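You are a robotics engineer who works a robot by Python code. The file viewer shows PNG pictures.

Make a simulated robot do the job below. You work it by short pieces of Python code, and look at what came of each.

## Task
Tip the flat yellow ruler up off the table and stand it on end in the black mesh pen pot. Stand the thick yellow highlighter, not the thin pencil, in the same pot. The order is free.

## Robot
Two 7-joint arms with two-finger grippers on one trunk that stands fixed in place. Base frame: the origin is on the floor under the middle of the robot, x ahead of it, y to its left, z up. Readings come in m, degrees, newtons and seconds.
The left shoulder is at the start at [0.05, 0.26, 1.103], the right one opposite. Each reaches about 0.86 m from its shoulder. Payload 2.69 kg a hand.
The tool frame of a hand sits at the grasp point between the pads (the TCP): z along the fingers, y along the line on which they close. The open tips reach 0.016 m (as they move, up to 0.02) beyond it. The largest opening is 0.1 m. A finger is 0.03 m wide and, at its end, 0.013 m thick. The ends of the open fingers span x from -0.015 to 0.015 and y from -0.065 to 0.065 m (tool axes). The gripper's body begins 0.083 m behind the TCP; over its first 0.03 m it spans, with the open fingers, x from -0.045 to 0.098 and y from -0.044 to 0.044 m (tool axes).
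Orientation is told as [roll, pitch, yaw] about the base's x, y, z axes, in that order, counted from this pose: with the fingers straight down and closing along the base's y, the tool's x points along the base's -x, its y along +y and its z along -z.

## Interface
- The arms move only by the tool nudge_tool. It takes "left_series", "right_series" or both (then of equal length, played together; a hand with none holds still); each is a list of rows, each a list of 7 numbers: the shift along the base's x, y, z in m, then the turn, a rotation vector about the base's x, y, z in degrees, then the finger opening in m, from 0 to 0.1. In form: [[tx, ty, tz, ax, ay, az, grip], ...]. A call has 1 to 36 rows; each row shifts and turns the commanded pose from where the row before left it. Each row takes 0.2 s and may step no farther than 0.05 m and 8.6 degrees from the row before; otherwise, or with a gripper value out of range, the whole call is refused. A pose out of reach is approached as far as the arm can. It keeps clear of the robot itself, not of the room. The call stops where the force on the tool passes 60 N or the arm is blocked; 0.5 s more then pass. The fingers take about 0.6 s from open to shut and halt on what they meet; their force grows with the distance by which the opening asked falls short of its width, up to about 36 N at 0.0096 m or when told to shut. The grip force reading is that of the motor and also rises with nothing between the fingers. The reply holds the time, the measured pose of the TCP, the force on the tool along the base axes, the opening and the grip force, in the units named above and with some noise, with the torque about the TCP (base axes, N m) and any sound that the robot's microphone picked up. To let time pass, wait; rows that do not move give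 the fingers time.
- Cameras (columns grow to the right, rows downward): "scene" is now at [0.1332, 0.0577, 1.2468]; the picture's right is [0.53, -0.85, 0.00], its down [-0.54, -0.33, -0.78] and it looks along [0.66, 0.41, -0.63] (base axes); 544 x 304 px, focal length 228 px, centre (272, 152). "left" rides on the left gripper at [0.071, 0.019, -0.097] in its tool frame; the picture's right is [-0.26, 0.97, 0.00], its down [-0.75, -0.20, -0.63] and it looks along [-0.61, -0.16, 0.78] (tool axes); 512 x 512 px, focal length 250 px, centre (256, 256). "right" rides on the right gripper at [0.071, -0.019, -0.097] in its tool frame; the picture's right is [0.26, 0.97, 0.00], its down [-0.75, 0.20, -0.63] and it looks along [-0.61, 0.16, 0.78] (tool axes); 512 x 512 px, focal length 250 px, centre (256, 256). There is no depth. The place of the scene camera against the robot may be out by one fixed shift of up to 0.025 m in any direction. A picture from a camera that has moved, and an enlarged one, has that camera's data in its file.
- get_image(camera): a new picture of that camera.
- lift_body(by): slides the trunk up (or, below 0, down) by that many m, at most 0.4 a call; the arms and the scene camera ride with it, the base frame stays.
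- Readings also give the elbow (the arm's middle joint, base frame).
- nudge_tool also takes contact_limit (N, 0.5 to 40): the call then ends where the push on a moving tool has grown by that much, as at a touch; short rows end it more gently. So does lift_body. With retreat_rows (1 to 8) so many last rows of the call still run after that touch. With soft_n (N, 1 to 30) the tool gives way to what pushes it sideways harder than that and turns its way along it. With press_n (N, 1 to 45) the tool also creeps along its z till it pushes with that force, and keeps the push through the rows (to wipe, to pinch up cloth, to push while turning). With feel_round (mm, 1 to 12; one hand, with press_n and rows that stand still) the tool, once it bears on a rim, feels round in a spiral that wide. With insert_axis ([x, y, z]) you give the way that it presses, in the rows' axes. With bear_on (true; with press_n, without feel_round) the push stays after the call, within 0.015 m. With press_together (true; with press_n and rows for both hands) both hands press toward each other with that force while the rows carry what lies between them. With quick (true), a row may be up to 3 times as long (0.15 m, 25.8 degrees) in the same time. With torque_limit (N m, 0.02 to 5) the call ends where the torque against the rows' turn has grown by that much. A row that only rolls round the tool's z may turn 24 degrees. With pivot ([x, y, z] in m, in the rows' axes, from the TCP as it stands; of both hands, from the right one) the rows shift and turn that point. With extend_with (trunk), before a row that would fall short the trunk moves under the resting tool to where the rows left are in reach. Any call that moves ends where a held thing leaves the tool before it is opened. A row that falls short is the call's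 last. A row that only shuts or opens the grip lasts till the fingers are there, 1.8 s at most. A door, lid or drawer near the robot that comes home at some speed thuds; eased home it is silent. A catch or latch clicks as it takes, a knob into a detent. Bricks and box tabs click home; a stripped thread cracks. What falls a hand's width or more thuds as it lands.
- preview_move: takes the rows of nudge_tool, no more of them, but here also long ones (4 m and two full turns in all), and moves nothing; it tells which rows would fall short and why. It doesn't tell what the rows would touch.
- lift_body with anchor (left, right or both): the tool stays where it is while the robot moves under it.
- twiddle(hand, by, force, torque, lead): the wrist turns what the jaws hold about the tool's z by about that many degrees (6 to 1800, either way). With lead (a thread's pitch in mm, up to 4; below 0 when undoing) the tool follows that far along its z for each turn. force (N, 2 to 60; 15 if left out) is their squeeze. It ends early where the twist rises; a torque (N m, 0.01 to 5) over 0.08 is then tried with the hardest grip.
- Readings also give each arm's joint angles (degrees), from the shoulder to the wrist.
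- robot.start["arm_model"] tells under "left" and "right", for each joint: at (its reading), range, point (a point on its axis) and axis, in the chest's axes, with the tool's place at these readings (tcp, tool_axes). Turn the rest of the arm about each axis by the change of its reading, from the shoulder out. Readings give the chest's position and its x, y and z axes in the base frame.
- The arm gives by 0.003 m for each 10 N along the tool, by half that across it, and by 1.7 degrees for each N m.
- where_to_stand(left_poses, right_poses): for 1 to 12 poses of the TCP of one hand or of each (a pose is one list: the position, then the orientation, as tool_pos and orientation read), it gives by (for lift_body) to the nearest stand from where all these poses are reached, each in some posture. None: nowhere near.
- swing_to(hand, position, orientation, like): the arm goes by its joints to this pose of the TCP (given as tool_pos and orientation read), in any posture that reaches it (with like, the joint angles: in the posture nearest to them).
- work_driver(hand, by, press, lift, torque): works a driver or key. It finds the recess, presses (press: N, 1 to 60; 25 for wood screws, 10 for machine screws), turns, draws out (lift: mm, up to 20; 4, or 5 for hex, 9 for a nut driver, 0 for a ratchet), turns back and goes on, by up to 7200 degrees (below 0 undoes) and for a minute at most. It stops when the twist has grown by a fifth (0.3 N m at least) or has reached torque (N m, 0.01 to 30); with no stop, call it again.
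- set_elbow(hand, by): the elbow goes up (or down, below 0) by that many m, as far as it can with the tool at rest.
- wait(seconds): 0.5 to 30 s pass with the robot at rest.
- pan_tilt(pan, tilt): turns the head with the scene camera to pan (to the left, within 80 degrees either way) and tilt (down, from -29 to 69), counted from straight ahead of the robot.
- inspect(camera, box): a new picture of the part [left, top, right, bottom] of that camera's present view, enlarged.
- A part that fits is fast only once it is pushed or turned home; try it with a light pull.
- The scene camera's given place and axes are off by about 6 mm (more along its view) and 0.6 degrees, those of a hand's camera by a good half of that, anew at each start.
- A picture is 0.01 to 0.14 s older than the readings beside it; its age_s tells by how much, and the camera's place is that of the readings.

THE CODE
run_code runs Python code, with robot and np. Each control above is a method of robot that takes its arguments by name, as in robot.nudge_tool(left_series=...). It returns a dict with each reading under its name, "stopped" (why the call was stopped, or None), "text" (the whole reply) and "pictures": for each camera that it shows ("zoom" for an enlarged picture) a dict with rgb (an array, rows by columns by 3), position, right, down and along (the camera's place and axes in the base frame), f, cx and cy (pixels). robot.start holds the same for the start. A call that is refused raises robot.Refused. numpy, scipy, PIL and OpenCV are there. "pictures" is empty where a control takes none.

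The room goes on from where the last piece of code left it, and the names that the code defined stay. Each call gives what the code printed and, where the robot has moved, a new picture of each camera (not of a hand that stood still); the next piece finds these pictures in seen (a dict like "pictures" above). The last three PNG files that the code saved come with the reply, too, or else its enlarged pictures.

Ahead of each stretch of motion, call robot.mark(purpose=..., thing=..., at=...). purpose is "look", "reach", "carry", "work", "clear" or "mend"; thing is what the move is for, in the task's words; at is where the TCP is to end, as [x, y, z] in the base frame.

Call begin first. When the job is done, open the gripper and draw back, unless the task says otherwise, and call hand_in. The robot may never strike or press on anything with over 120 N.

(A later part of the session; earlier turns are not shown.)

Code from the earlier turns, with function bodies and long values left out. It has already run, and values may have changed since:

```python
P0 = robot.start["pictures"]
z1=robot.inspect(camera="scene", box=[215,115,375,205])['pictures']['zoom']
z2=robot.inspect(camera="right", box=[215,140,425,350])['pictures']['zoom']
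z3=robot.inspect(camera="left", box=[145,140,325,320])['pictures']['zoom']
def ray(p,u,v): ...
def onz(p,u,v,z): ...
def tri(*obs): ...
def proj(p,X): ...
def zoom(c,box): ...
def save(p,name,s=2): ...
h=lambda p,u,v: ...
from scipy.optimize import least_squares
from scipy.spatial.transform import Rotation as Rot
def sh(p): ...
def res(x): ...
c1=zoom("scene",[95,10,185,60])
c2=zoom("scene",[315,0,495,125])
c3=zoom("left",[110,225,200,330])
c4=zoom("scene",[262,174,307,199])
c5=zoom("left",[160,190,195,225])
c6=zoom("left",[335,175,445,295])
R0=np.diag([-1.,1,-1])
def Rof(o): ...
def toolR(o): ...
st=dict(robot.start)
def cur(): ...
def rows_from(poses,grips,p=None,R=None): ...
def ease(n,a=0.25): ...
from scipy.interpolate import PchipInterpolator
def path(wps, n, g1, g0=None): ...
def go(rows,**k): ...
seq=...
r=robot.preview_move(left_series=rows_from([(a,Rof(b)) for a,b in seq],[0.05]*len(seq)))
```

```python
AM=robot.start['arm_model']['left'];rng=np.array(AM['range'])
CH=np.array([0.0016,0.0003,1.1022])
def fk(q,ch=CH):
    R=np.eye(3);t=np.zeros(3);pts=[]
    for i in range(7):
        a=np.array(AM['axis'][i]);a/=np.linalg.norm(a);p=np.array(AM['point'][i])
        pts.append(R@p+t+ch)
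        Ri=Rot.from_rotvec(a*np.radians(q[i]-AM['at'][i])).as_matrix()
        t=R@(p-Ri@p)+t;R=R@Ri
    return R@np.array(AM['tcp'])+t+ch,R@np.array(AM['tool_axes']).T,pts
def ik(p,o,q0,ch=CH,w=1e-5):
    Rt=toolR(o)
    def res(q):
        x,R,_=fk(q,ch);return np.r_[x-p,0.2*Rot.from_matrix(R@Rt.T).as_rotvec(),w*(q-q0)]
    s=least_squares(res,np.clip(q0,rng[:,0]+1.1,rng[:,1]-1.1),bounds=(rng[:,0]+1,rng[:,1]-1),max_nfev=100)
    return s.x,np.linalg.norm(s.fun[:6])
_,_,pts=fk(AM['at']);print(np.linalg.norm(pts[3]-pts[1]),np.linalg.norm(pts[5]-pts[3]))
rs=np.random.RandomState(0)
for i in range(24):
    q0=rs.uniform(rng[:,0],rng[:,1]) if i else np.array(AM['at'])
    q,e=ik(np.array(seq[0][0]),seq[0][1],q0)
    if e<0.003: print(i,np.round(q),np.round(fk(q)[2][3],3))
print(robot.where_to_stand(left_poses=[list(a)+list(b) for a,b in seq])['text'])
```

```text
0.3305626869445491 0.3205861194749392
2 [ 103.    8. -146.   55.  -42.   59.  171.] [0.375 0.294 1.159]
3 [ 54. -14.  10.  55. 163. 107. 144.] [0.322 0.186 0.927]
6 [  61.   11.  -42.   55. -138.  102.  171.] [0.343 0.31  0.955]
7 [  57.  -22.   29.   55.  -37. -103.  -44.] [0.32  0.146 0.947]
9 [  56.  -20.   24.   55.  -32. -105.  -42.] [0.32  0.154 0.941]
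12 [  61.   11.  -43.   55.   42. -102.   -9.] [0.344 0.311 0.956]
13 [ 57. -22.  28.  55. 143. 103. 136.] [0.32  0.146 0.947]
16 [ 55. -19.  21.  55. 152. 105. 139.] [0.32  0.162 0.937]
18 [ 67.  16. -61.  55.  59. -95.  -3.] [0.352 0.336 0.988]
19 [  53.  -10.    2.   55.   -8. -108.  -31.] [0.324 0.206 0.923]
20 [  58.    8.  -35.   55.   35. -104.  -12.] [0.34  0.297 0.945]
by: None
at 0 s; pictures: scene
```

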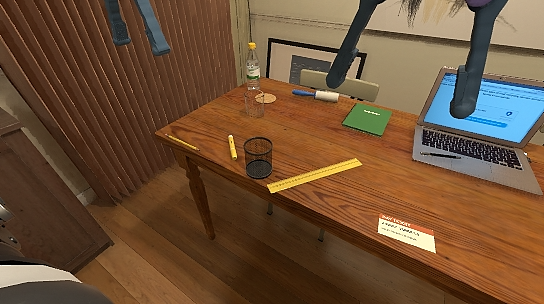

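```python
q=np.array([67,16,-61,55,59,-95,-3.])
for a,b in seq:
    q,e=ik(np.array(a),b,q)
    print(a,b,np.round(q),round(e,4),np.round(fk(q)[2][3],3),robot.where_to_stand(left_poses=[list(a)+list(b)]).get('by'))
print()
for pos in ([0.618,0.523,0.76],[0.61,0.515,0.76],[0.60,0.504,0.76]):
  for pit in (5,0,-5,-10,-15):
    q,e=ik(np.array(pos),[0,pit,46],np.array([67,30,-61,35,59,-85,23.]))
    print(pos,pit,np.round(q),round(e,4),robot.where_to_stand(left_poses=[pos+[0,pit,46]]).get('by'))
```

```text
[0.633, 0.182, 0.8] [0, 0, -35.3] [ 67.  16. -61.  55.  59. -95.  -3.] 0.0 [0.352 0.336 0.988] -0.1
[0.633, 0.182, 0.758] [0, 0, -35.3] [ 65.  15. -62.  51.  58. -90.  -5.] 0.0 [0.348 0.328 0.973] -0.1
[0.6, 0.21, 0.92] [0, -45, -30] [ 47.  42. -38. 106.  53. -71.  13.] 0.0 [0.248 0.471 0.94 ] 0.0
[0.56, 0.349, 1.04] [0, -72, 0] [ 25.  48.  -8. 127.  26. -69.  34.] 0.0 [0.163 0.506 0.91 ] 0.0
[0.545, 0.349, 0.915] [0, -72, 0] [  3.  43.  -6. 125.  11. -51.  36.] 0.0 [0.084 0.483 0.86 ] 0.0
[0.59, 0.349, 0.895] [0, -55, 0] [ 21.  41. -14. 113.  26. -68.  27.] 0.0 [0.161 0.475 0.876] 0.0
[0.52, 0.4, 0.95] [0, -40, 10] [ 27.  49.  -7. 120.  39. -96.  34.] 0.0 [0.167 0.509 0.918] 0.0
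[0.618, 0.523, 0.82] [0, 0, 46] [ 63.  32. -18.  37.  31. -99.  31.] 0.0 [0.313 0.429 0.991] None
[0.618, 0.523, 0.76] [0, 0, 46] [ 62.  30. -19.  29.  30. -90.  29.] 0.0 [0.316 0.418 0.981] None
[0.6, 0.5, 0.92] [0, -30, 35] [  44.   41.  -14.   87.   27. -100.   37.] 0.0 [0.241 0.475 0.937] 0.0
[0.54, 0.377, 0.98] [0, -85, 0] [ -0.  37.   6. 127.  13. -42.  27.] 0.0 [0.069 0.463 0.841] 0.0
[0.54, 0.377, 0.857] [0, -85, 0] [ -9.  28.   4. 115.   5. -21.  23.] 0.0 [0.024 0.414 0.811] 0.0

[0.618, 0.523, 0.76] 5 [ 74.  28. -50.   7.  58. -84.  23.] 0.0032 None
[0.618, 0.523, 0.76] 0 [ 67.  36. -55.  29.  63. -84.  35.] 0.0 None
[0.618, 0.523, 0.76] -5 [ 64.  41. -55.  41.  61. -82.  41.] 0.0 -0.1
[0.618, 0.523, 0.76] -10 [ 61.  44. -55.  49.  58. -79.  47.] 0.0 -0.1
[0.618, 0.523, 0.76] -15 [ 58.  46. -55.  56.  55. -77.  51.] 0.0 -0.1
[0.61, 0.515, 0.76] 5 [ 69.  34. -55.  22.  65. -87.  31.] 0.0 None
[0.61, 0.515, 0.76] 0 [ 65.  39. -55.  37.  64. -85.  39.] 0.0 -0.1
[0.61, 0.515, 0.76] -5 [ 62.  43. -55.  47.  62. -83.  44.] 0.0 -0.1
[0.61, 0.515, 0.76] -10 [ 59.  46. -55.  54.  59. -80.  49.] 0.0 -0.1
[0.61, 0.515, 0.76] -15 [ 57.  48. -55.  60.  55. -78.  54.] 0.0 -0.1
[0.6, 0.504, 0.76] 5 [ 65.  38. -54.  35.  66. -89.  37.] 0.0 None
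[0.6, 0.504, 0.76] 0 [ 62.  42. -54.  45.  64. -87.  43.] 0.0 -0.1
[0.6, 0.504, 0.76] -5 [ 59.  45. -54.  53.  62. -84.  48.] 0.0 -0.1
[0.6, 0.504, 0.76] -10 [ 57.  47. -55.  59.  59. -81.  53.] 0.0 -0.1
[0.6, 0.504, 0.76] -15 [ 55.  49. -55.  65.  55. -79.  57.] 0.0 -0.1
at 0 s; pictures: scene
```

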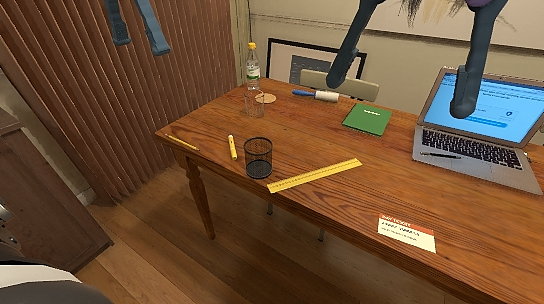

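```python
robot.mark(purpose="reach",thing="flat yellow ruler",at=[0.633,0.182,0.80])
r=robot.lift_body(by=-0.1);st.update(r);print(r['text'])
CH=np.array(r['chest position'])
rows=path([([0.60,0.22,0.90],[0,0,-31]),([0.633,0.182,0.80],[0,0,-35.3])],16,0.055,0.1)
print(robot.preview_move(left_series=rows)['text'])
q0=np.array(st['left_joint angles'])
for g in ([75,25,-60,62,60,-100,0],[85,25,-80,62,80,-90,0],[95,25,-95,62,95,-90,0]):
    q1,e=ik(np.array([0.633,0.182,0.80]),[0,0,-35.3],np.array(g,float),CH);print(np.round(q1),e)
    for s in np.linspace(0,1,7):
        x,R,pts=fk(q0+(q1-q0)*s,CH);print('  ',np.round(x,3),np.round(R[:,2],2),np.round(pts[3],2))
```

```text
time_s: 1.8
left_tool_pos: [0.3729, 0.4838, 1.0339]
left_orientation: [-0.1, -0.2, 0.0]
left_wrist_force: [0.3, -0.6, 0.0]
left_wrist_torque: [0.02, -0.03, 0.03]
left_width: 0.1
left_grasp_force: 0.1
left_joint angles: [1.5, 119.8, 14.6, 97.7, 122.2, -100.0, 14.2]
left_elbow: [0.0644, 0.5421, 1.172]
right_tool_pos: [0.3709, 0.064, 1.0503]
right_orientation: [0.0, -0.1, 0.0]
right_wrist_force: [0.5, 0.5, 0.1]
right_wrist_torque: [-0.03, 0.01, -0.01]
right_width: 0.1001
right_grasp_force: 0.0
right_joint angles: [118.9, 0.3, -78.6, 80.9, -62.4, 104.5, -92.9]
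right_elbow: [0.3378, -0.2428, 1.1661]
trunk travel left (down, up): [-0.061, 0.262]
chest position: [-0.0012, 0.0004, 1.0035]
chest axes: [[1.0, 0.0, 0.0001], [0.0, 1.0, 0.0001], [-0.0001, -0.0001, 1.0]]
head pan, tilt: [31.8, 39.1]
left hand would fall short: row 11, 12, 13, 14, 15 (row 11: joint 1, 2 at its end (1 is at the shoulder); short by 0.035 m and 2.0 degrees; another posture of the arm reaches the last pose; with extend_with the robot looks for a place from which the rows are in reach)
[  76.   17.  -60.   57.   64. -104.   -2.] 5.855861372843865e-07
   [0.372 0.484 1.034] [ 0.  0. -1.] [0.06 0.54 1.17]
   [0.375 0.56  0.97 ] [ 0.08 -0.16 -0.98] [0.05 0.58 1.08]
   [0.404 0.574 0.877] [ 0.09 -0.31 -0.95] [0.08 0.59 0.99]
   [0.462 0.522 0.794] [ 0.03 -0.4  -0.92] [0.14 0.56 0.91]
   [0.531 0.423 0.751] [-0.05 -0.38 -0.92] [0.23 0.51 0.88]
   [0.592 0.302 0.755] [-0.09 -0.25 -0.96] [0.31 0.43 0.89]
   [0.633 0.182 0.8  ] [ 0. -0. -1.] [0.36 0.34 0.94]
[ 86.  20. -80.  57.  82. -95.   1.] 4.838667881962182e-07
   [0.372 0.484 1.034] [ 0.  0. -1.] [0.06 0.54 1.17]
   [0.374 0.555 0.964] [ 0.08 -0.21 -0.97] [0.05 0.58 1.08]
   [0.406 0.557 0.868] [ 0.08 -0.38 -0.92] [0.08 0.59 0.99]
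   [0.466 0.494 0.789] [ 0.02 -0.48 -0.88] [0.15 0.57 0.93]
   [0.533 0.39  0.75 ] [-0.08 -0.46 -0.89] [0.23 0.52 0.9 ]
   [0.589 0.278 0.756] [-0.12 -0.29 -0.95] [0.31 0.44 0.92]
   [0.633 0.182 0.8  ] [ 0. -0. -1.] [0.36 0.36 0.98]
[ 93.  20. -95.  57.  94. -88.   1.] 3.347017540634668e-07
   [0.372 0.484 1.034] [ 0.  0. -1.] [0.06 0.54 1.17]
   [0.374 0.551 0.958] [ 0.08 -0.25 -0.97] [0.05 0.58 1.08]
   [0.409 0.543 0.86 ] [ 0.08 -0.44 -0.89] [0.08 0.59 0.99]
   [0.47  0.47  0.782] [ 0.   -0.55 -0.84] [0.15 0.57 0.93]
   [0.534 0.361 0.748] [-0.11 -0.51 -0.85] [0.24 0.52 0.92]
   [0.586 0.256 0.755] [-0.14 -0.32 -0.94] [0.32 0.44 0.95]
   [0.633 0.182 0.8  ] [ 0. -0. -1.] [0.36 0.36 1.02]
at 2 s; pictures: scene, right, left
```

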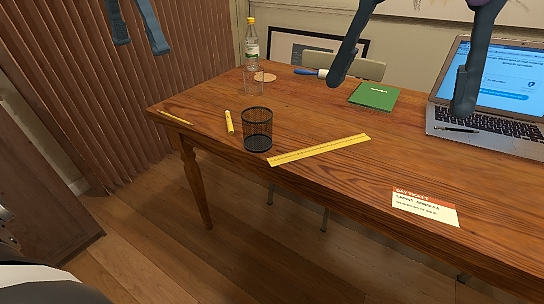

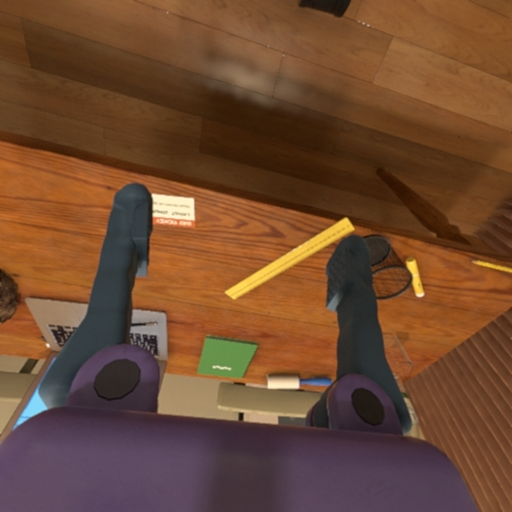

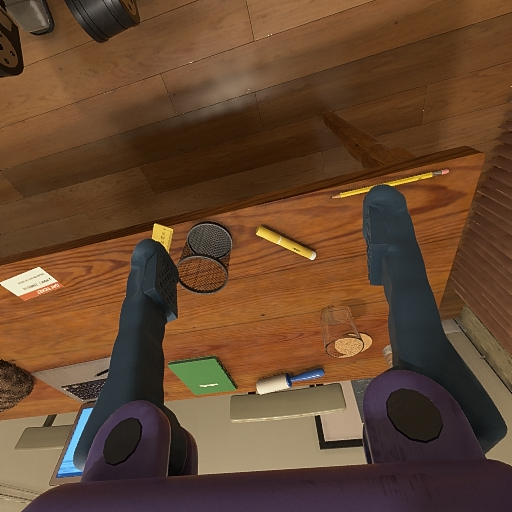

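```python
P1=dict(seen)
for j2 in (110,100,90,80,70,60):
    g=q0.copy();g[1]=j2
    Rt=toolR([0,0,0]);p=np.array(st['left_tool_pos'])
    def res(q):
        x,R,_=fk(q,CH);return np.r_[x-p,0.2*Rot.from_matrix(R@Rt.T).as_rotvec(),0.01*(q[1]-j2)]
    s=least_squares(res,g);print(np.round(s.x),np.round(fk(s.x,CH)[2][3],3),round(np.linalg.norm(s.fun),4))
for wps,n in (([([0.55,0.42,0.93],[0,-10,-10]),([0.62,0.22,0.88],[0,-5,-31]),([0.633,0.182,0.80],[0,0,-35.3])],16),
            ([([0.46,0.46,0.92],[0,-5,-5]),([0.61,0.23,0.88],[0,-5,-31]),([0.633,0.182,0.80],[0,0,-35.3])],16),
            ([([0.53,0.35,0.95],[0,-25,-15]),([0.62,0.21,0.88],[0,-10,-31]),([0.633,0.182,0.80],[0,0,-35.3])],16),
            ([([0.60,0.22,0.90],[0,0,-31]),([0.633,0.182,0.80],[0,0,-35.3])],26)):
    rows=path(wps,n,0.055,0.1)
    r=robot.preview_move(left_series=rows);print(r['text'],[k for k in r])
```

```text
[ -10.  110.   35.   98.  114. -110.   20.] [0.086 0.567 1.123] 0.0
[ -53.  100.   90.  100.  104. -122.   25.] [0.113 0.581 1.051] 0.0122
[ 488.   88. -450.  107.  104. -117.   23.] [0.074 0.589 1.023] 0.0515
[ 127.   80.  -90.  100.  104. -122.   25.] [0.113 0.581 1.051] 0.0121
[  82.   70.  -35.   98.   94. -138.   28.] [0.173 0.567 1.002] 0.0
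[  71.   60.  -15.   98.   84. -149.   28.] [0.215 0.544 0.966] 0.0
left hand would fall short: row 12, 13, 14, 15, 16 (row 12: joint 1, 2 at its end (1 is at the shoulder); short by 0.037 m and 4.0 degrees; another posture of the arm reaches the last pose; with extend_with the robot looks for a place from which the rows are in reach) ['stopped', 'text', 'left hand would fall short', 'pictures']
left hand would fall short: row 12, 13, 14, 15, 16 (row 12: joint 1, 2 at its end (1 is at the shoulder); short by 0.025 m and 2.0 degrees; another posture of the arm reaches the last pose; with extend_with the robot looks for a place from which the rows are in reach) ['stopped', 'text', 'left hand would fall short', 'pictures']
left hand would fall short: row 12, 13, 14, 15 (row 12: joint 1, 2 at its end (1 is at the shoulder); short by 0.019 m and 3.0 degrees; another posture of the arm reaches the last pose; with extend_with the robot looks for a place from which the rows are in reach) ['stopped', 'text', 'left hand would fall short', 'pictures']
left hand would fall short: row 17, 18, 19, 20, 21, 22, 23, 24 (row 17: joint 1, 2 at its end (1 is at the shoulder); short by 0.017 m and 1.0 degrees; another posture of the arm reaches the last pose; with extend_with the robot looks for a place from which the rows are in reach) ['stopped', 'text', 'left hand would fall short', 'pictures']
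at 2 s; pictures: scene
```

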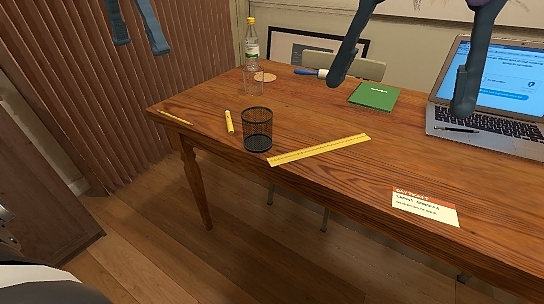

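```python
def handpts(w=0.1):
    P=[]
    for x in (-.015,.015):
        for y in (-w/2-.015,-w/2,w/2,w/2+.015):
            for z in (.02,0,-.03,-.06): P.append([x,y,z])
    for x in np.linspace(-.045,.098,6):
        for y in (-.044,0,.044):
            for z in (-.083,-.113): P.append([x,y,z])
    return np.array(P)
POT=np.array([0.547,0.349]);RIM=0.837
def clr(x,R,w=0.1):
    W=handpts(w)@R.T+x
    dr=np.maximum(np.linalg.norm(W[:,:2]-POT,axis=1)-0.043,0);dz=np.maximum(W[:,2]-RIM,0)
    return np.hypot(dr,dz).min(),W[:,2].min()
for pos,o in (([0.62,0.20,0.90],[0,-10,-33]),([0.62,0.20,0.93],[0,-10,-33]),([0.60,0.22,0.95],[0,-15,-30]),([0.58,0.25,0.97],[0,-15,-25])):
  for g in ([95,25,-70,75,75,-100,0],[105,25,-90,75,90,-90,0],[115,25,-105,75,105,-85,0]):
    q1,e=ik(np.array(pos),o,np.array(g,float),CH)
    c=np.array([clr(*fk(q0+(q1-q0)*s,CH)[:2]) for s in np.linspace(0,1,30)])
    print(pos,np.round(q1),round(e,4),np.round(c.min(0),3),np.round(fk((q0+q1)/2,CH)[0],3))
```

```text
[0.62, 0.2, 0.9] [ 88.  29. -68.  71.  80. -99.   7.] 0.0 [0.    0.786] [0.458 0.501 0.852]
[0.62, 0.2, 0.9] [100.  31. -89.  71.  95. -88.   8.] 0.0 [0.    0.782] [0.466 0.475 0.847]
[0.62, 0.2, 0.9] [ 109.   30. -106.   71.  107.  -80.    6.] 0.0 [0.    0.775] [0.474 0.447 0.841]
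[0.62, 0.2, 0.93] [  91.   28.  -67.   69.   81. -102.    7.] 0.0 [0.  0.8] [0.46  0.501 0.862]
[0.62, 0.2, 0.93] [102.  30. -88.  69.  96. -91.   7.] 0.0 [0.    0.795] [0.467 0.476 0.858]
[0.62, 0.2, 0.93] [ 112.   29. -105.   69.  108.  -83.    5.] 0.0 [0.    0.789] [0.475 0.448 0.852]
[0.6, 0.22, 0.95] [  91.   35.  -65.   79.   82. -100.   13.] 0.0 [0.016 0.827] [0.448 0.5   0.884]
[0.6, 0.22, 0.95] [104.  37. -87.  79.  96. -89.  13.] 0.0 [0.003 0.823] [0.456 0.478 0.881]
[0.6, 0.22, 0.95] [ 115.   37. -105.   79.  107.  -80.   11.] 0.0 [0.    0.816] [0.465 0.452 0.875]
[0.58, 0.25, 0.97] [  92.   40.  -64.   84.   83. -103.   18.] 0.0 [0.04  0.847] [0.435 0.503 0.901]
[0.58, 0.25, 0.97] [107.  42. -87.  84.  96. -91.  18.] 0.0 [0.03  0.842] [0.443 0.483 0.896]
[0.58, 0.25, 0.97] [ 119.   42. -105.   84.  106.  -82.   16.] 0.0 [0.014 0.834] [0.453 0.459 0.89 ]
at 2 s; pictures: none, as the robot has not moved
```

```python
for pos,o in (([0.56,0.28,1.0],[0,-15,-22]),([0.54,0.31,1.0],[0,-15,-20]),([0.58,0.25,1.0],[0,-15,-25])):
  for g in ([95,40,-70,85,85,-100,20],[105,40,-80,85,90,-95,20]):
    q1,e=ik(np.array(pos),o,np.array(g,float),CH)
    S=np.linspace(0,1,30);F=[fk(q0+(q1-q0)*s,CH) for s in S]
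    c=np.array([clr(*f[:2]) for f in F])
    print(pos,np.round(q1),round(e,4),np.round(c.min(0),3),np.round(fk((q0+q1)/2,CH)[0],3),round(min(f[0][2] for f in F),3),np.round(F[-1][2][3],2))
```

```text
[0.56, 0.28, 1.0] [  98.   45.  -68.   86.   89. -104.   19.] 0.0 [0.074 0.869] [0.424 0.504 0.919] 0.914 [0.29 0.48 1.05]
[0.56, 0.28, 1.0] [105.  46. -79.  86.  94. -99.  19.] 0.0 [0.068 0.866] [0.428 0.496 0.917] 0.912 [0.28 0.48 1.07]
[0.54, 0.31, 1.0] [  98.   50.  -67.   90.   90. -105.   20.] 0.0 [0.091 0.881] [0.411 0.509 0.929] 0.923 [0.27 0.5  1.04]
[0.54, 0.31, 1.0] [ 106.   52.  -78.   90.   95. -100.   20.] 0.0 [0.085 0.877] [0.415 0.502 0.926] 0.921 [0.26 0.51 1.07]
[0.58, 0.25, 1.0] [  98.   39.  -68.   81.   88. -103.   17.] 0.0 [0.056 0.858] [0.438 0.5   0.91 ] 0.904 [0.31 0.45 1.05]
[0.58, 0.25, 1.0] [105.  41. -79.  81.  94. -98.  17.] 0.0 [0.051 0.855] [0.442 0.491 0.908] 0.904 [0.3  0.46 1.08]
at 2 s; pictures: none, as the robot has not moved
```

```python
robot.mark(purpose="reach",thing="flat yellow ruler",at=[0.633,0.182,0.79])
try:
    r=robot.swing_to(hand="left",position=[0.54,0.31,0.99],orientation=[0,-15,-20],like=[96,50,-67,90,89,-104,20]);st.update(r);print(r['text'])
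    Pm=robot.get_image(camera="left")['pictures']['left']
    rows=path([([0.622,0.198,0.88],[0,-3,-33]),([0.633,0.182,0.79],[0,0,-35.3])],10,0.055,0.1)
    t=robot.preview_move(left_series=rows)['text'];print(t)
    if 'fall short: row' not in t: go(rows)
except robot.Refused as e: print('refused',e)
```

```text
time_s: 5.5
left_tool_pos: [0.5401, 0.3103, 0.9889]
left_orientation: [0.3, -14.9, -19.7]
left_wrist_force: [0.3, -0.8, 0.0]
left_wrist_torque: [0.02, -0.02, 0.01]
left_width: 0.1
left_grasp_force: 0.0
left_joint angles: [94.7, 50.3, -64.0, 91.5, 88.1, -105.7, 20.8]
left_elbow: [0.272, 0.4999, 1.0304]
right_tool_pos: [0.372, 0.0637, 1.0488]
right_orientation: [0.0, -0.1, 0.0]
right_wrist_force: [-0.8, 1.1, 0.9]
right_wrist_torque: [-0.01, 0.02, 0.02]
right_width: 0.1001
right_grasp_force: 0.1
right_joint angles: [118.8, 0.4, -78.6, 80.9, -62.5, 104.4, -92.9]
right_elbow: [0.3348, -0.2399, 1.167]
trunk travel left (down, up): [-0.061, 0.262]
chest position: [-0.0011, 0.0005, 1.0031]
chest axes: [[1.0, -0.0001, 0.0], [0.0001, 1.0, 0.0], [0.0, 0.0, 1.0]]
head pan, tilt: [31.8, 39.1]
every row is in reach
{'time_s': 8.0, 'stopped': None, 'left_tool_pos': [0.6327, 0.1804, 0.7902], 'left_orientation': [-0.5, -0.1, -35.9], 'left_wrist_force': [-0.1, 0.4, 0.0], 'left_wrist_torque': [-0.02, 0.01, 0.0], 'left_width': 0.056, 'left_grasp_force': 0.1, 'left_joint angles': [82.5, 20.0, -76.0, 57.5, 78.4, -95.7, 0.3], 'left_elbow': [0.3654, 0.3546, 0.9666], 'chest position': [0.001, 0.001, 1.0037]}
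at 8 s; pictures: scene, left
```

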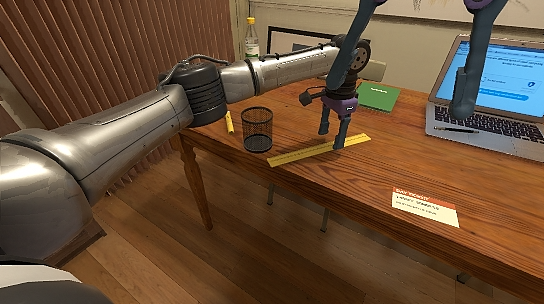

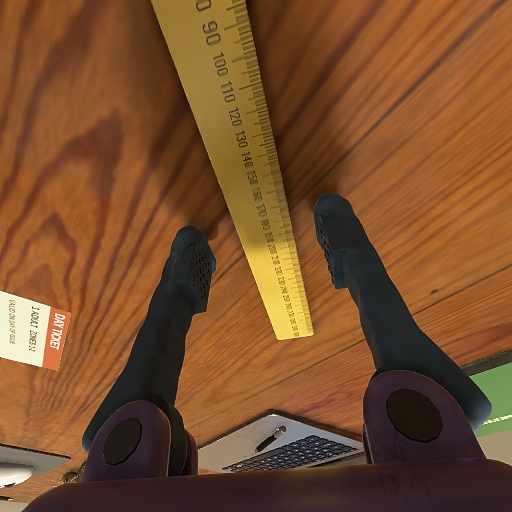

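```python
import cv2
P2=dict(seen);p=P2['left']
def ymask(p):
    hsv=cv2.cvtColor(np.asarray(p['rgb']).astype(np.uint8),cv2.COLOR_RGB2HSV)
    return (hsv[...,0]>=19)&(hsv[...,0]<=32)&(hsv[...,1]>110)&(hsv[...,2]>70)
m=ymask(p)
for z in (0.742,0.745,0.748):
    L=[];Rr=[]
    for v in range(10,330,10):
        u=np.where(m[v,130:330])[0]+130
        L.append(onz(p,u.min(),v+.5,z));Rr.append(onz(p,u.max()+1,v+.5,z))
    L=np.array(L);Rr=np.array(Rr)
    fl=np.polyfit(L[:,0],L[:,1],1);fr=np.polyfit(Rr[:,0],Rr[:,1],1)
    print(z,np.degrees(np.arctan([fl[0],fr[0]])),(np.polyval(fl,.633)+np.polyval(fr,.633))/2,(np.polyval(fr,.633)-np.polyval(fl,.633))*.816,'90-300',np.linalg.norm(onz(p,211,33,z)-onz(p,296,333,z)),'90-150',np.linalg.norm(onz(p,211,33,z)-onz(p,252,177,z)),onz(p,252,177,z))
save(p,'a1.png');save(Pm,'a2.png');d1=zoom('left',[150,130,370,350]);save(d1,'a3.png')
print(proj(p,np.array(st['left_tool_pos'])+toolR(st['left_orientation'])@[0.01,0.034,0.014]),proj(p,np.array(st['left_tool_pos'])+toolR(st['left_orientation'])@[0.01,-0.034,0.014]))
```

```text
0.742 [-36.00247391 -35.73454129] 0.18086921802771955 0.0377198930276768 90-300 0.23371640460782211 90-150 0.06668232682330304 [0.62199    0.19104256 0.742     ]
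0.745 [-36.00247391 -35.73454129] 0.18139037785092438 0.03694808517975187 90-300 0.22890081934804557 90-150 0.06530837778161402 [0.62128965 0.19202452 0.745     ]
0.748 [-36.00247391 -35.73454129] 0.1819115376741292 0.03617627733182694 90-300 0.22408523408826891 90-150 0.0639344287399251 [0.62058931 0.19300647 0.748     ]
[315.79232211 197.93983343] [186.62967367 228.09451943]
at 8 s; pictures: a1.png, a2.png, a3.png
```

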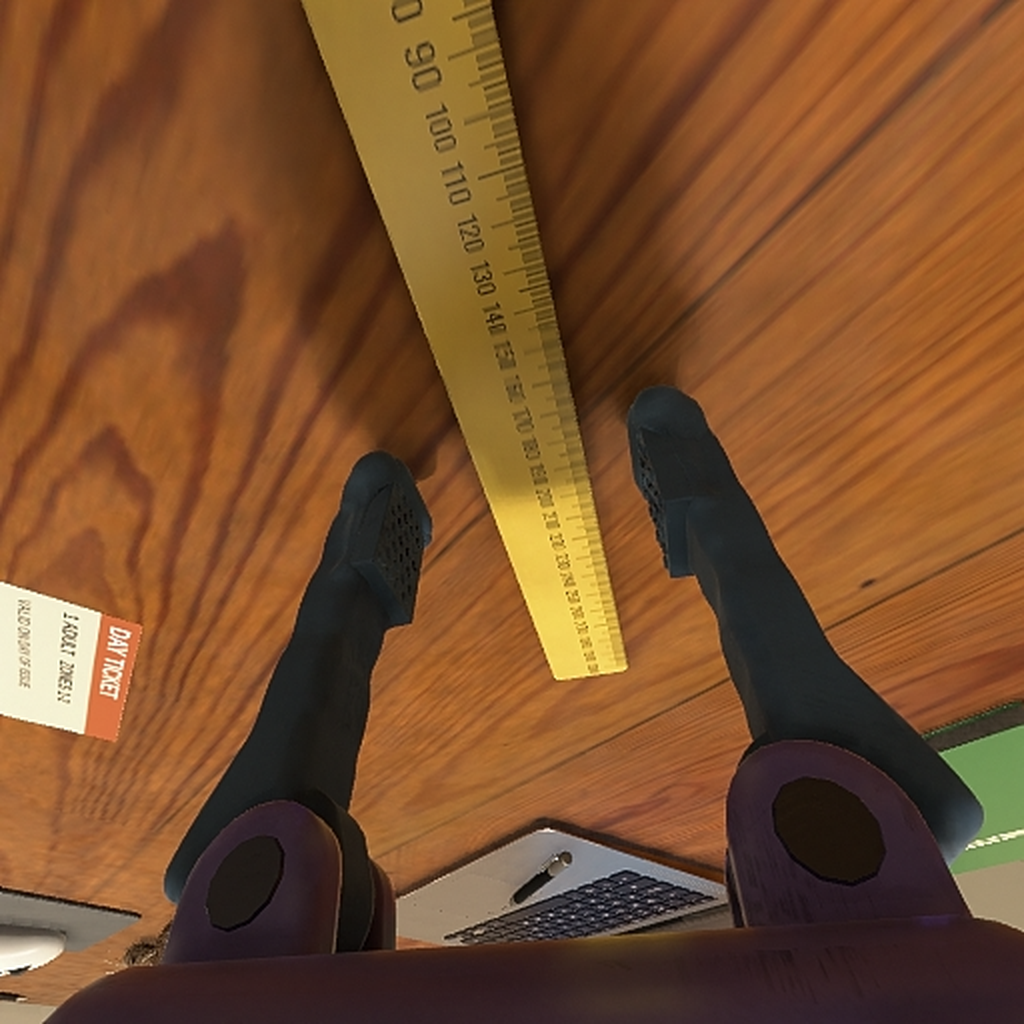

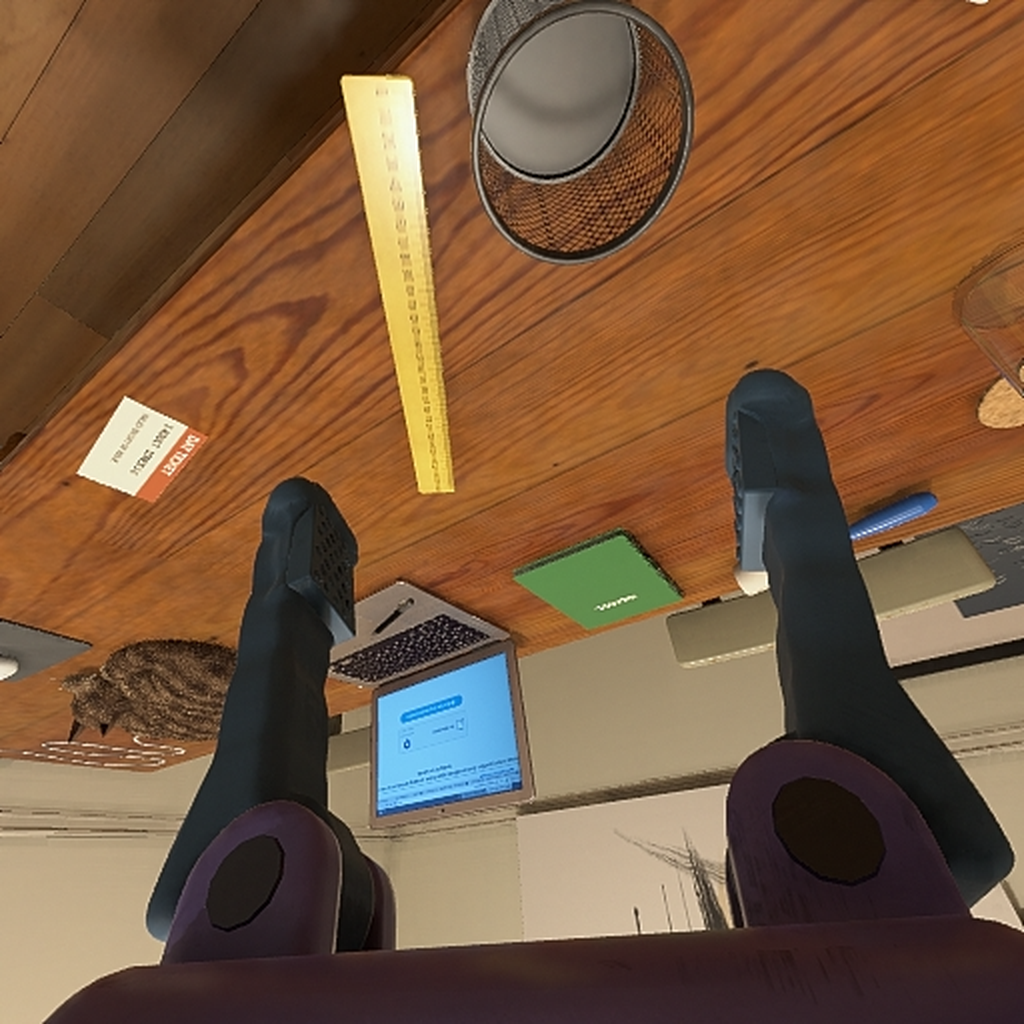

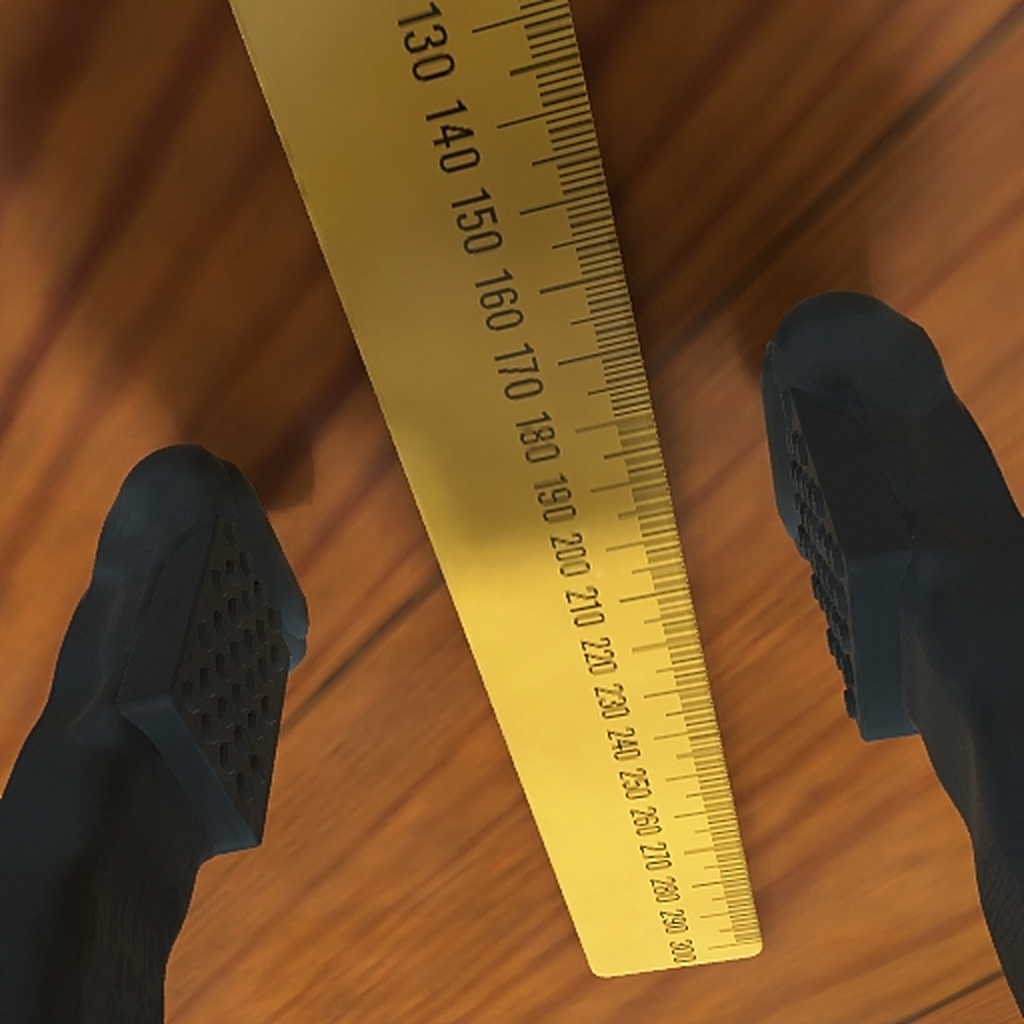

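```python
def corr(p,c):
    M=np.c_[p['right'],p['down'],p['along']];q=dict(p)
    q['position']=p['position']+M@c[:3];N=M@Rot.from_rotvec(c[3:6]).as_matrix()
    q['right'],q['down'],q['along']=N.T;return q
def projN(p,X):
    d=X-p['position'];z=d@p['along']
    return np.stack([p['cx']+p['f']*(d@p['right'])/z,p['cy']+p['f']*(d@p['down'])/z],-1)
def onzN(p,uv,z):
    d=p['along']+np.outer((uv[:,0]-p['cx'])/p['f'],p['right'])+np.outer((uv[:,1]-p['cy'])/p['f'],p['down'])
    return p['position']+d*((z-p['position'][2])/d[:,2])[:,None]
res_=0.001
gx,gy=np.meshgrid(np.arange(0.505,0.90,res_),np.arange(-0.15,0.75,res_))
G=np.stack([gx,gy,np.full_like(gx,0.746)],-1)
def rect(p):
    uv=projN(p,G).astype(np.float32)-0.5
    return cv2.remap(np.asarray(p['rgb']).astype(np.uint8),uv[...,0],uv[...,1],cv2.INTER_CUBIC)
views=[('left',P0['left']),('left',z3),('left',P1['left']),('left',Pm),('left',P2['left']),('right',P0['right']),('right',z2),('right',P1['right']),('scene',sh(z1)),('scene',sh(P1['scene']))]
RE=[rect(p) for _,p in views]
def wood(im):
    hsv=cv2.cvtColor(im,cv2.COLOR_RGB2HSV);return ((hsv[...,0]<19)&(hsv[...,1]>90)&(hsv[...,2]>45))
def hp(im):
    g=np.log(im.astype(np.float32).sum(-1)+10);return cv2.GaussianBlur(g,(0,0),1.2)-cv2.GaussianBlur(g,(0,0),7)
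HP=[hp(i) for i in RE];WD=[wood(i) for i in RE]
matches=[];H=24;Sr=16
for i in range(len(views)):
  for j in range(i+1,len(views)):
    if np.linalg.norm(views[i][1]['position']-views[j][1]['position'])<0.01: continue
    A=[];B=[]
    for y in range(H+Sr,G.shape[0]-H-Sr,20):
      for x in range(H+Sr,G.shape[1]-H-Sr,20):
        if WD[i][y-H-4:y+H+4,x-H-4:x+H+4].mean()<.99 or WD[j][y-H-4:y+H+4,x-H-4:x+H+4].mean()<.99: continue
        c=cv2.matchTemplate(HP[j][y-H-Sr:y+H+Sr,x-H-Sr:x+H+Sr],HP[i][y-H:y+H,x-H:x+H],cv2.TM_CCOEFF_NORMED)
        b,a=np.unravel_index(c.argmax(),c.shape)
        if c.max()<.75 or min(a,b)<2 or max(a,b)>2*Sr-2: continue
        cxx=2*c[b,a]-c[b,a-1]-c[b,a+1];cyy=2*c[b,a]-c[b-1,a]-c[b+1,a]
        if min(cxx,cyy)<0.012: continue
        dx=a-Sr+(c[b,a+1]-c[b,a-1])/2/cxx;dy=b-Sr+(c[b+1,a]-c[b-1,a])/2/cyy
        A.append(G[y,x]);B.append(G[y,x]+[dx*res_,dy*res_,0])
    if A: matches.append((i,j,projN(views[i][1],np.array(A)),projN(views[j][1],np.array(B))))
print([(i,j,len(a)) for i,j,a,b in matches])
T0=(np.array(robot.start['left_tool_pos']),toolR(robot.start['left_orientation']));T2=(np.array(st['left_tool_pos']),toolR(st['left_orientation']))
def intool(p):
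    q=dict(p);q['position']=np.array([0.071,0.019,-0.097]);M=T0[1].T@np.c_[P0['left']['right'],P0['left']['down'],P0['left']['along']];q['right'],q['down'],q['along']=M.T;return q
print(T0[1].T@(P0['left']['position']-T0[0]),T2[1].T@(P2['left']['position']-T2[0]))
fo=[(c3,c6,[(540,263),(515,613),(735,908)],[(330,257),(358,595),(345,941)]),(d1,d1,[(222,517),(170,697),(261,846)],[(793,390),(853,552),(862,740)])]
idx={'left':0,'right':6,'scene':12}
def res(x):
    r=[];z=x[18]
    for i,j,a,b in matches:
        pi=corr(views[i][1],x[idx[views[i][0]]:][:6]);pj=corr(views[j][1],x[idx[views[j][0]]:][:6])
        r+=list(((onzN(pi,a,z)-onzN(pj,b,z))[:,:2]/0.002).ravel())
    for k,(pa,pb,ua,ub) in enumerate(fo):
        y1,z1_,y2,z2_=x[20+4*k:24+4*k];hx=x[19]
        X=np.array([[hx,y1,z1_],[hx,y2,z2_],[-hx,y2,z2_]])
        r+=list(((projN(corr(intool(pa),x[:6]),X*[1,-1,1])-np.array(ua)/2)/pa['f']/0.002).ravel())
        r+=list(((projN(corr(intool(pb),x[:6]),X)-np.array(ub)/2)/pb['f']/0.002).ravel())
    r+=list(x[:18]/np.array([.003,.003,.005,.006,.006,.006]*2+[.01,.01,.01,.01,.01,.01]))
    return np.array(r)
x0=np.r_[np.zeros(18),0.746,0.009,0.052,0.008,0.045,-0.018,0.03,0.01,0.025,-0.016]
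s=least_squares(res,x0,loss='soft_l1',x_scale=0.003);X=s.x
print(np.round(X,4),np.sqrt(np.mean(s.fun**2)));print(np.round(np.sqrt(np.diag(np.linalg.inv(s.jac.T@s.jac))),4))
CL,CR,CS=X[:6],X[6:12],X[12:18];ZT=X[18]
pc=corr(p,CL);z=ZT+0.004
L=[];Rr=[]
for v in range(10,330,10):
    u=np.where(m[v,130:330])[0]+130
    L.append(onz(pc,u.min(),v+.5,z));Rr.append(onz(pc,u.max()+1,v+.5,z))
L=np.array(L);Rr=np.array(Rr);fl=np.polyfit(L[:,0],L[:,1],1);fr=np.polyfit(Rr[:,0],Rr[:,1],1)
print(z,np.degrees(np.arctan([fl[0],fr[0]])),(np.polyval(fl,.633)+np.polyval(fr,.633))/2,(np.polyval(fr,.633)-np.polyval(fl,.633))*.816,'90-300',np.linalg.norm(onz(pc,211,33,z)-onz(pc,296,333,z)),onz(pc,252,177,z))
```

```text
[(0, 2, 173), (0, 3, 87), (0, 4, 7), (0, 5, 53), (0, 6, 51), (0, 7, 49), (0, 8, 77), (0, 9, 44), (1, 2, 80), (1, 3, 96), (1, 4, 5), (1, 5, 20), (1, 6, 50), (1, 7, 21), (1, 8, 92), (1, 9, 8), (2, 3, 77), (2, 4, 6), (2, 5, 36), (2, 6, 44), (2, 7, 36), (2, 8, 71), (2, 9, 23), (3, 4, 22), (3, 5, 36), (3, 6, 61), (3, 7, 45), (3, 8, 82), (3, 9, 21), (4, 5, 11), (4, 6, 10), (4, 7, 13), (4, 8, 3), (4, 9, 5), (5, 7, 172), (5, 8, 13), (5, 9, 86), (6, 7, 58), (6, 8, 66), (6, 9, 23), (7, 8, 18), (7, 9, 95), (8, 9, 6)]
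[ 0.06945854  0.01982903 -0.09797781] [ 0.07022427  0.02016275 -0.09770238]
[-0.0027  0.0015  0.0022  0.0031 -0.0035 -0.0033  0.0034  0.0067 -0.0106
  0.0051  0.0025  0.0046 -0.0083 -0.012  -0.007  -0.0061  0.0034 -0.0058
  0.7562  0.0102  0.0489 -0.001   0.0413 -0.0266  0.0289  0.0009  0.0283
 -0.0254] 0.6154961358950958
[0.0002 0.0012 0.0005 0.0005 0.0009 0.0009 0.0008 0.001  0.0007 0.0009
 0.0012 0.0009 0.001  0.0012 0.0006 0.0008 0.0014 0.0008 0.001  0.0002
 0.0007 0.002  0.0006 0.0017 0.0004 0.0021 0.0004 0.0017]
0.7602161349638373 [-35.91863188 -35.71286388] 0.1796005246016948 0.03278811475490216 90-300 0.20214947550421208 [0.61631478 0.19356543 0.76021613]
at 8 s; pictures: none, as the robot has not moved
```

```python
robot.mark(purpose="reach",thing="flat yellow ruler",at=[0.633,0.180,0.77])
d=np.array([np.cos(np.radians(-35.8)),np.sin(np.radians(-35.8)),0])
rows=[[0,0,-0.004,*(d*0.2),0.05],[0,0,-0.004,*(d*0.2),0.046],[0,0,-0.003,0,0,0,0.046]]+[[0,0,-0.0015,0,0,0,0.046]]*16
r=go([[float(v) for v in w] for w in rows],contact_limit=3);print(r['text'])
save(zoom('scene',[295,120,375,165]),'a1.png')
```

```text
{'time_s': 11.1, 'stopped': "stopped in row 13 (left hand): the force on the tool changed by as much as was asked; the commanded pose now lies on the row's line, as far along as the tool got", 'left_tool_pos': [0.6323, 0.1811, 0.7705], 'left_orientation': [0.0, -0.3, -35.8], 'left_wrist_force': [-0.5, 0.2, 0.6], 'left_wrist_torque': [0.0, 0.02, 0.01], 'left_width': 0.0459, 'left_grasp_force': 0.0, 'left_joint angles': [80.6, 20.3, -76.3, 58.1, 77.0, -93.8, 0.6], 'left_elbow': [0.365, 0.3587, 0.9584], 'chest position': [0.001, 0.0009, 1.0036]}
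time_s: 11.1
left_tool_pos: [0.6323, 0.1811, 0.7705]
left_orientation: [0.0, -0.3, -35.8]
left_wrist_force: [-0.5, 0.2, 0.6]
left_wrist_torque: [0.0, 0.02, 0.01]
left_width: 0.0459
left_grasp_force: 0.0
left_joint angles: [80.6, 20.3, -76.3, 58.1, 77.0, -93.8, 0.6]
left_elbow: [0.365, 0.3587, 0.9584]
right_tool_pos: [0.3719, 0.0636, 1.0488]
right_orientation: [0.0, -0.1, 0.0]
right_wrist_force: [0.5, -0.7, -0.2]
right_wrist_torque: [-0.01, 0.02, -0.02]
right_width: 0.1001
right_grasp_force: 0.0
right_joint angles: [118.7, 0.4, -78.7, 81.1, -62.5, 104.3, -92.9]
right_elbow: [0.3407, -0.2427, 1.1678]
left joints allow a turn about the tool's z of: [170.0, -170.0]
trunk travel left (down, up): [-0.062, 0.261]
chest position: [0.001, 0.0009, 1.0036]
chest axes: [[1.0, 0.0, 0.0001], [0.0, 1.0, 0.0], [-0.0001, 0.0, 1.0]]
head pan, tilt: [31.8, 39.1]
stopped in row 13 (left hand): the force on the tool changed by as much as was asked; the commanded pose now lies on the row's line, as far along as the tool got
at 11 s; pictures: scene, left, a1.png
```

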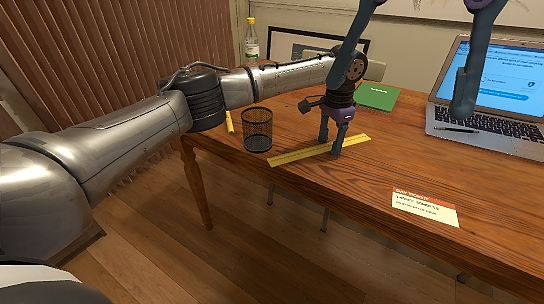

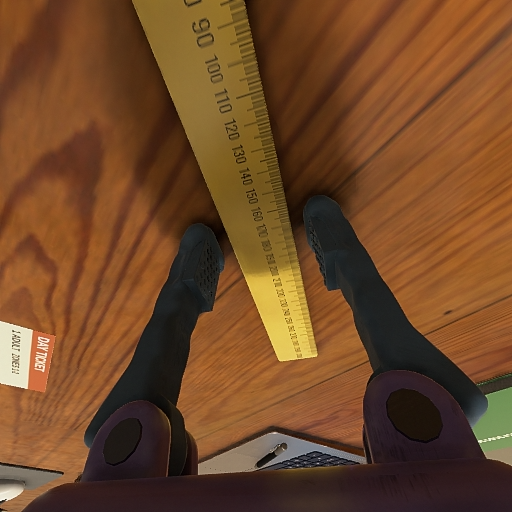

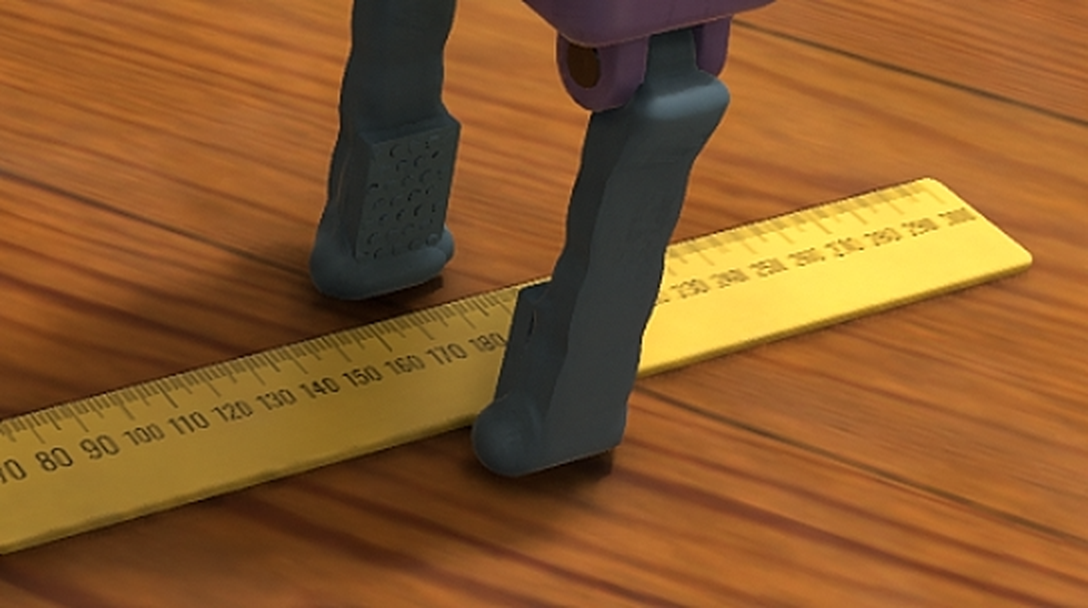

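```python
P3=dict(seen)
robot.mark(purpose="reach",thing="flat yellow ruler",at=[0.632,0.181,0.769])
r=go([[0,0,0,0,0,0,0.046]]*2+[[0,0,0,0,0,0,g] for g in (0.04,0.034,0.027,0.027)],press_n=3);print(r['text'][-300:])
save(zoom('scene',[295,120,375,165]),'a1.png');save(zoom('left',[170,150,350,330]),'a2.png')
```

```text
{'time_s': 12.8, 'stopped': None, 'left_tool_pos': [0.633, 0.1818, 0.7715], 'left_orientation': [0.0, -0.5, -35.7], 'left_wrist_force': [-0.1, 0.9, 4.3], 'left_wrist_torque': [0.01, 0.02, 0.02], 'left_width': 0.0274, 'left_grasp_force': 0.3, 'left_joint angles': [80.6, 20.2, -76.2, 58.0, 76.9, -93.8, 0.5], 'left_elbow': [0.365, 0.3587, 0.9584], 'chest position': [0.0008, 0.0008, 1.0037]}
.8]
right_elbow: [0.3407, -0.2427, 1.1678]
left joints allow a turn about the tool's z of: [170.0, -170.0]
trunk travel left (down, up): [-0.062, 0.261]
chest position: [0.0008, 0.0008, 1.0037]
chest axes: [[1.0, 0.0, 0.0005], [0.0, 1.0, 0.0001], [-0.0005, -0.0001, 1.0]]
head pan, tilt: [31.8, 39.1]
at 13 s; pictures: scene, left, a1.png, a2.png
```

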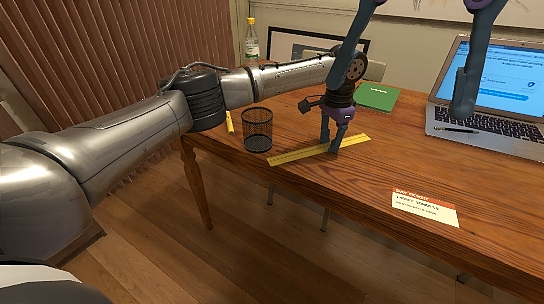

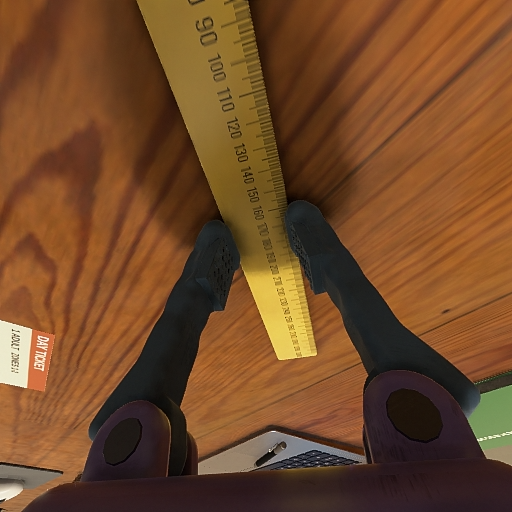

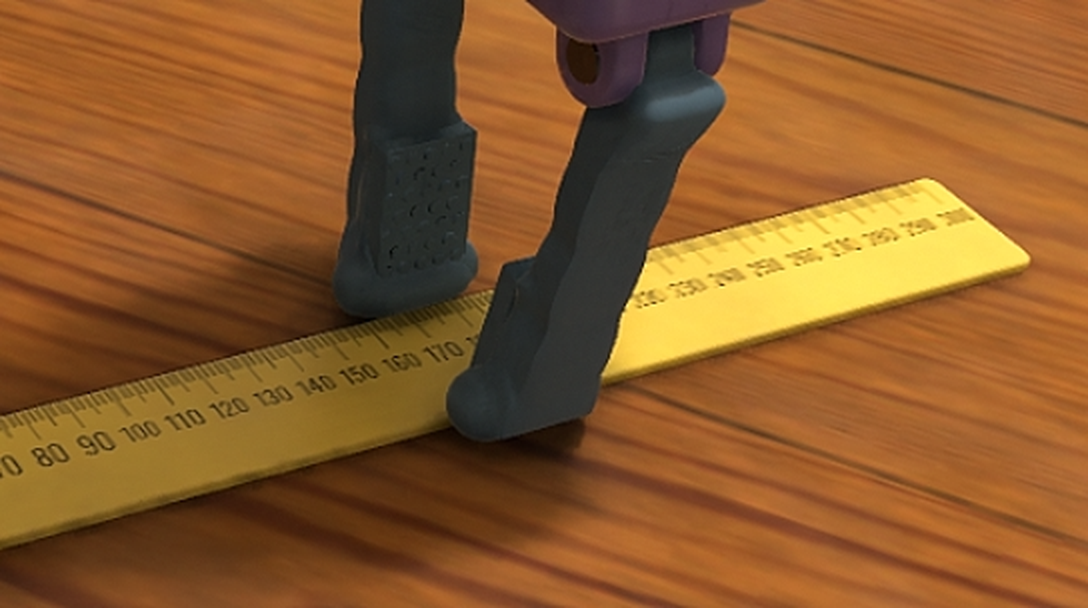

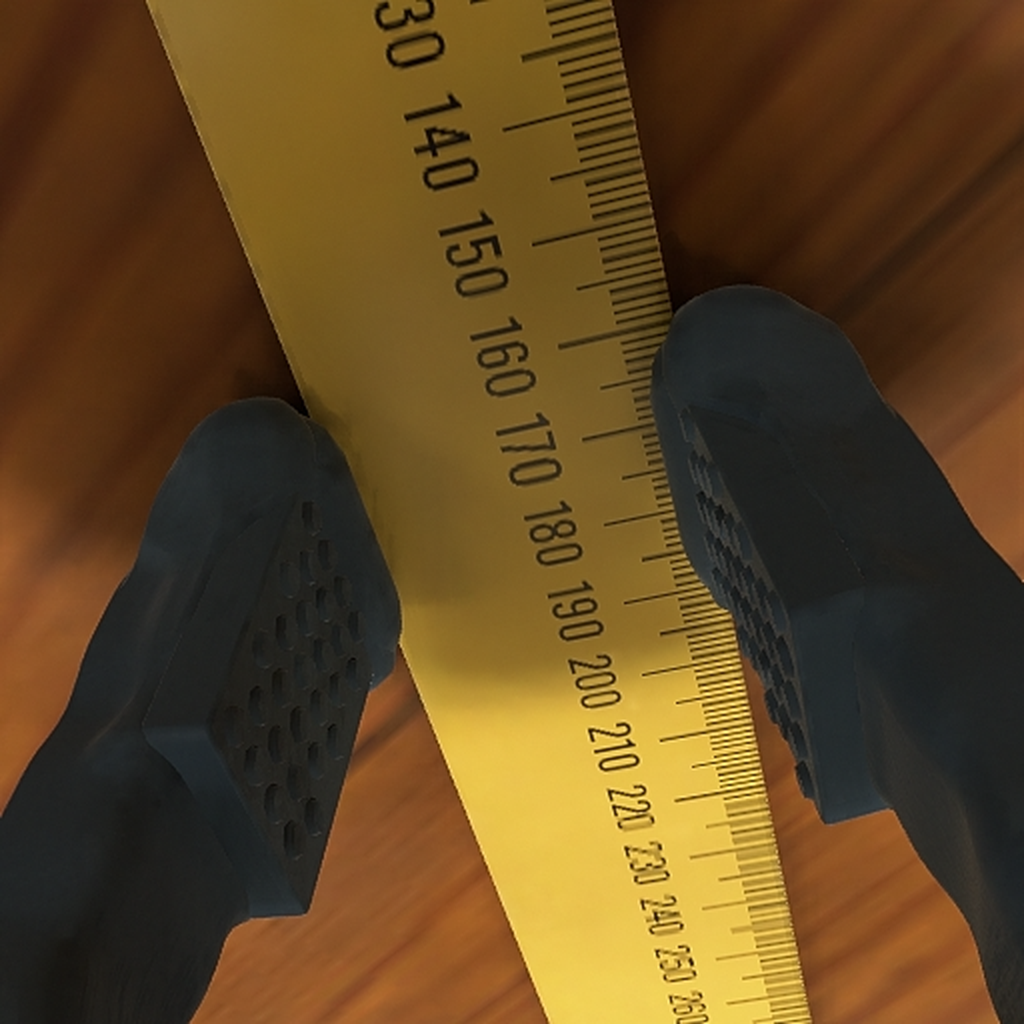

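```python
P4=dict(seen)
r=go([[0,0,0,0,0,0,0.021]]*3)
save(zoom('scene',[310,130,360,160]),'a1.png');save(zoom('left',[170,150,350,330]),'a2.png');save(zoom('right',[255,235,315,295]),'a3.png')
```

```text
{'time_s': 18.4, 'stopped': None, 'left_tool_pos': [0.632, 0.1812, 0.771], 'left_orientation': [0.1, -0.5, -35.7], 'left_wrist_force': [-0.2, -0.5, 4.5], 'left_wrist_torque': [0.02, 0.0, 0.01], 'left_width': 0.0213, 'left_grasp_force': 0.5, 'left_joint angles': [80.6, 20.3, -76.2, 58.1, 76.9, -93.8, 0.6], 'left_elbow': [0.365, 0.3587, 0.9584], 'chest position': [0.0007, 0.0008, 1.0037]}
at 18 s; pictures: scene, left, a1.png, a2.png, a3.png
```

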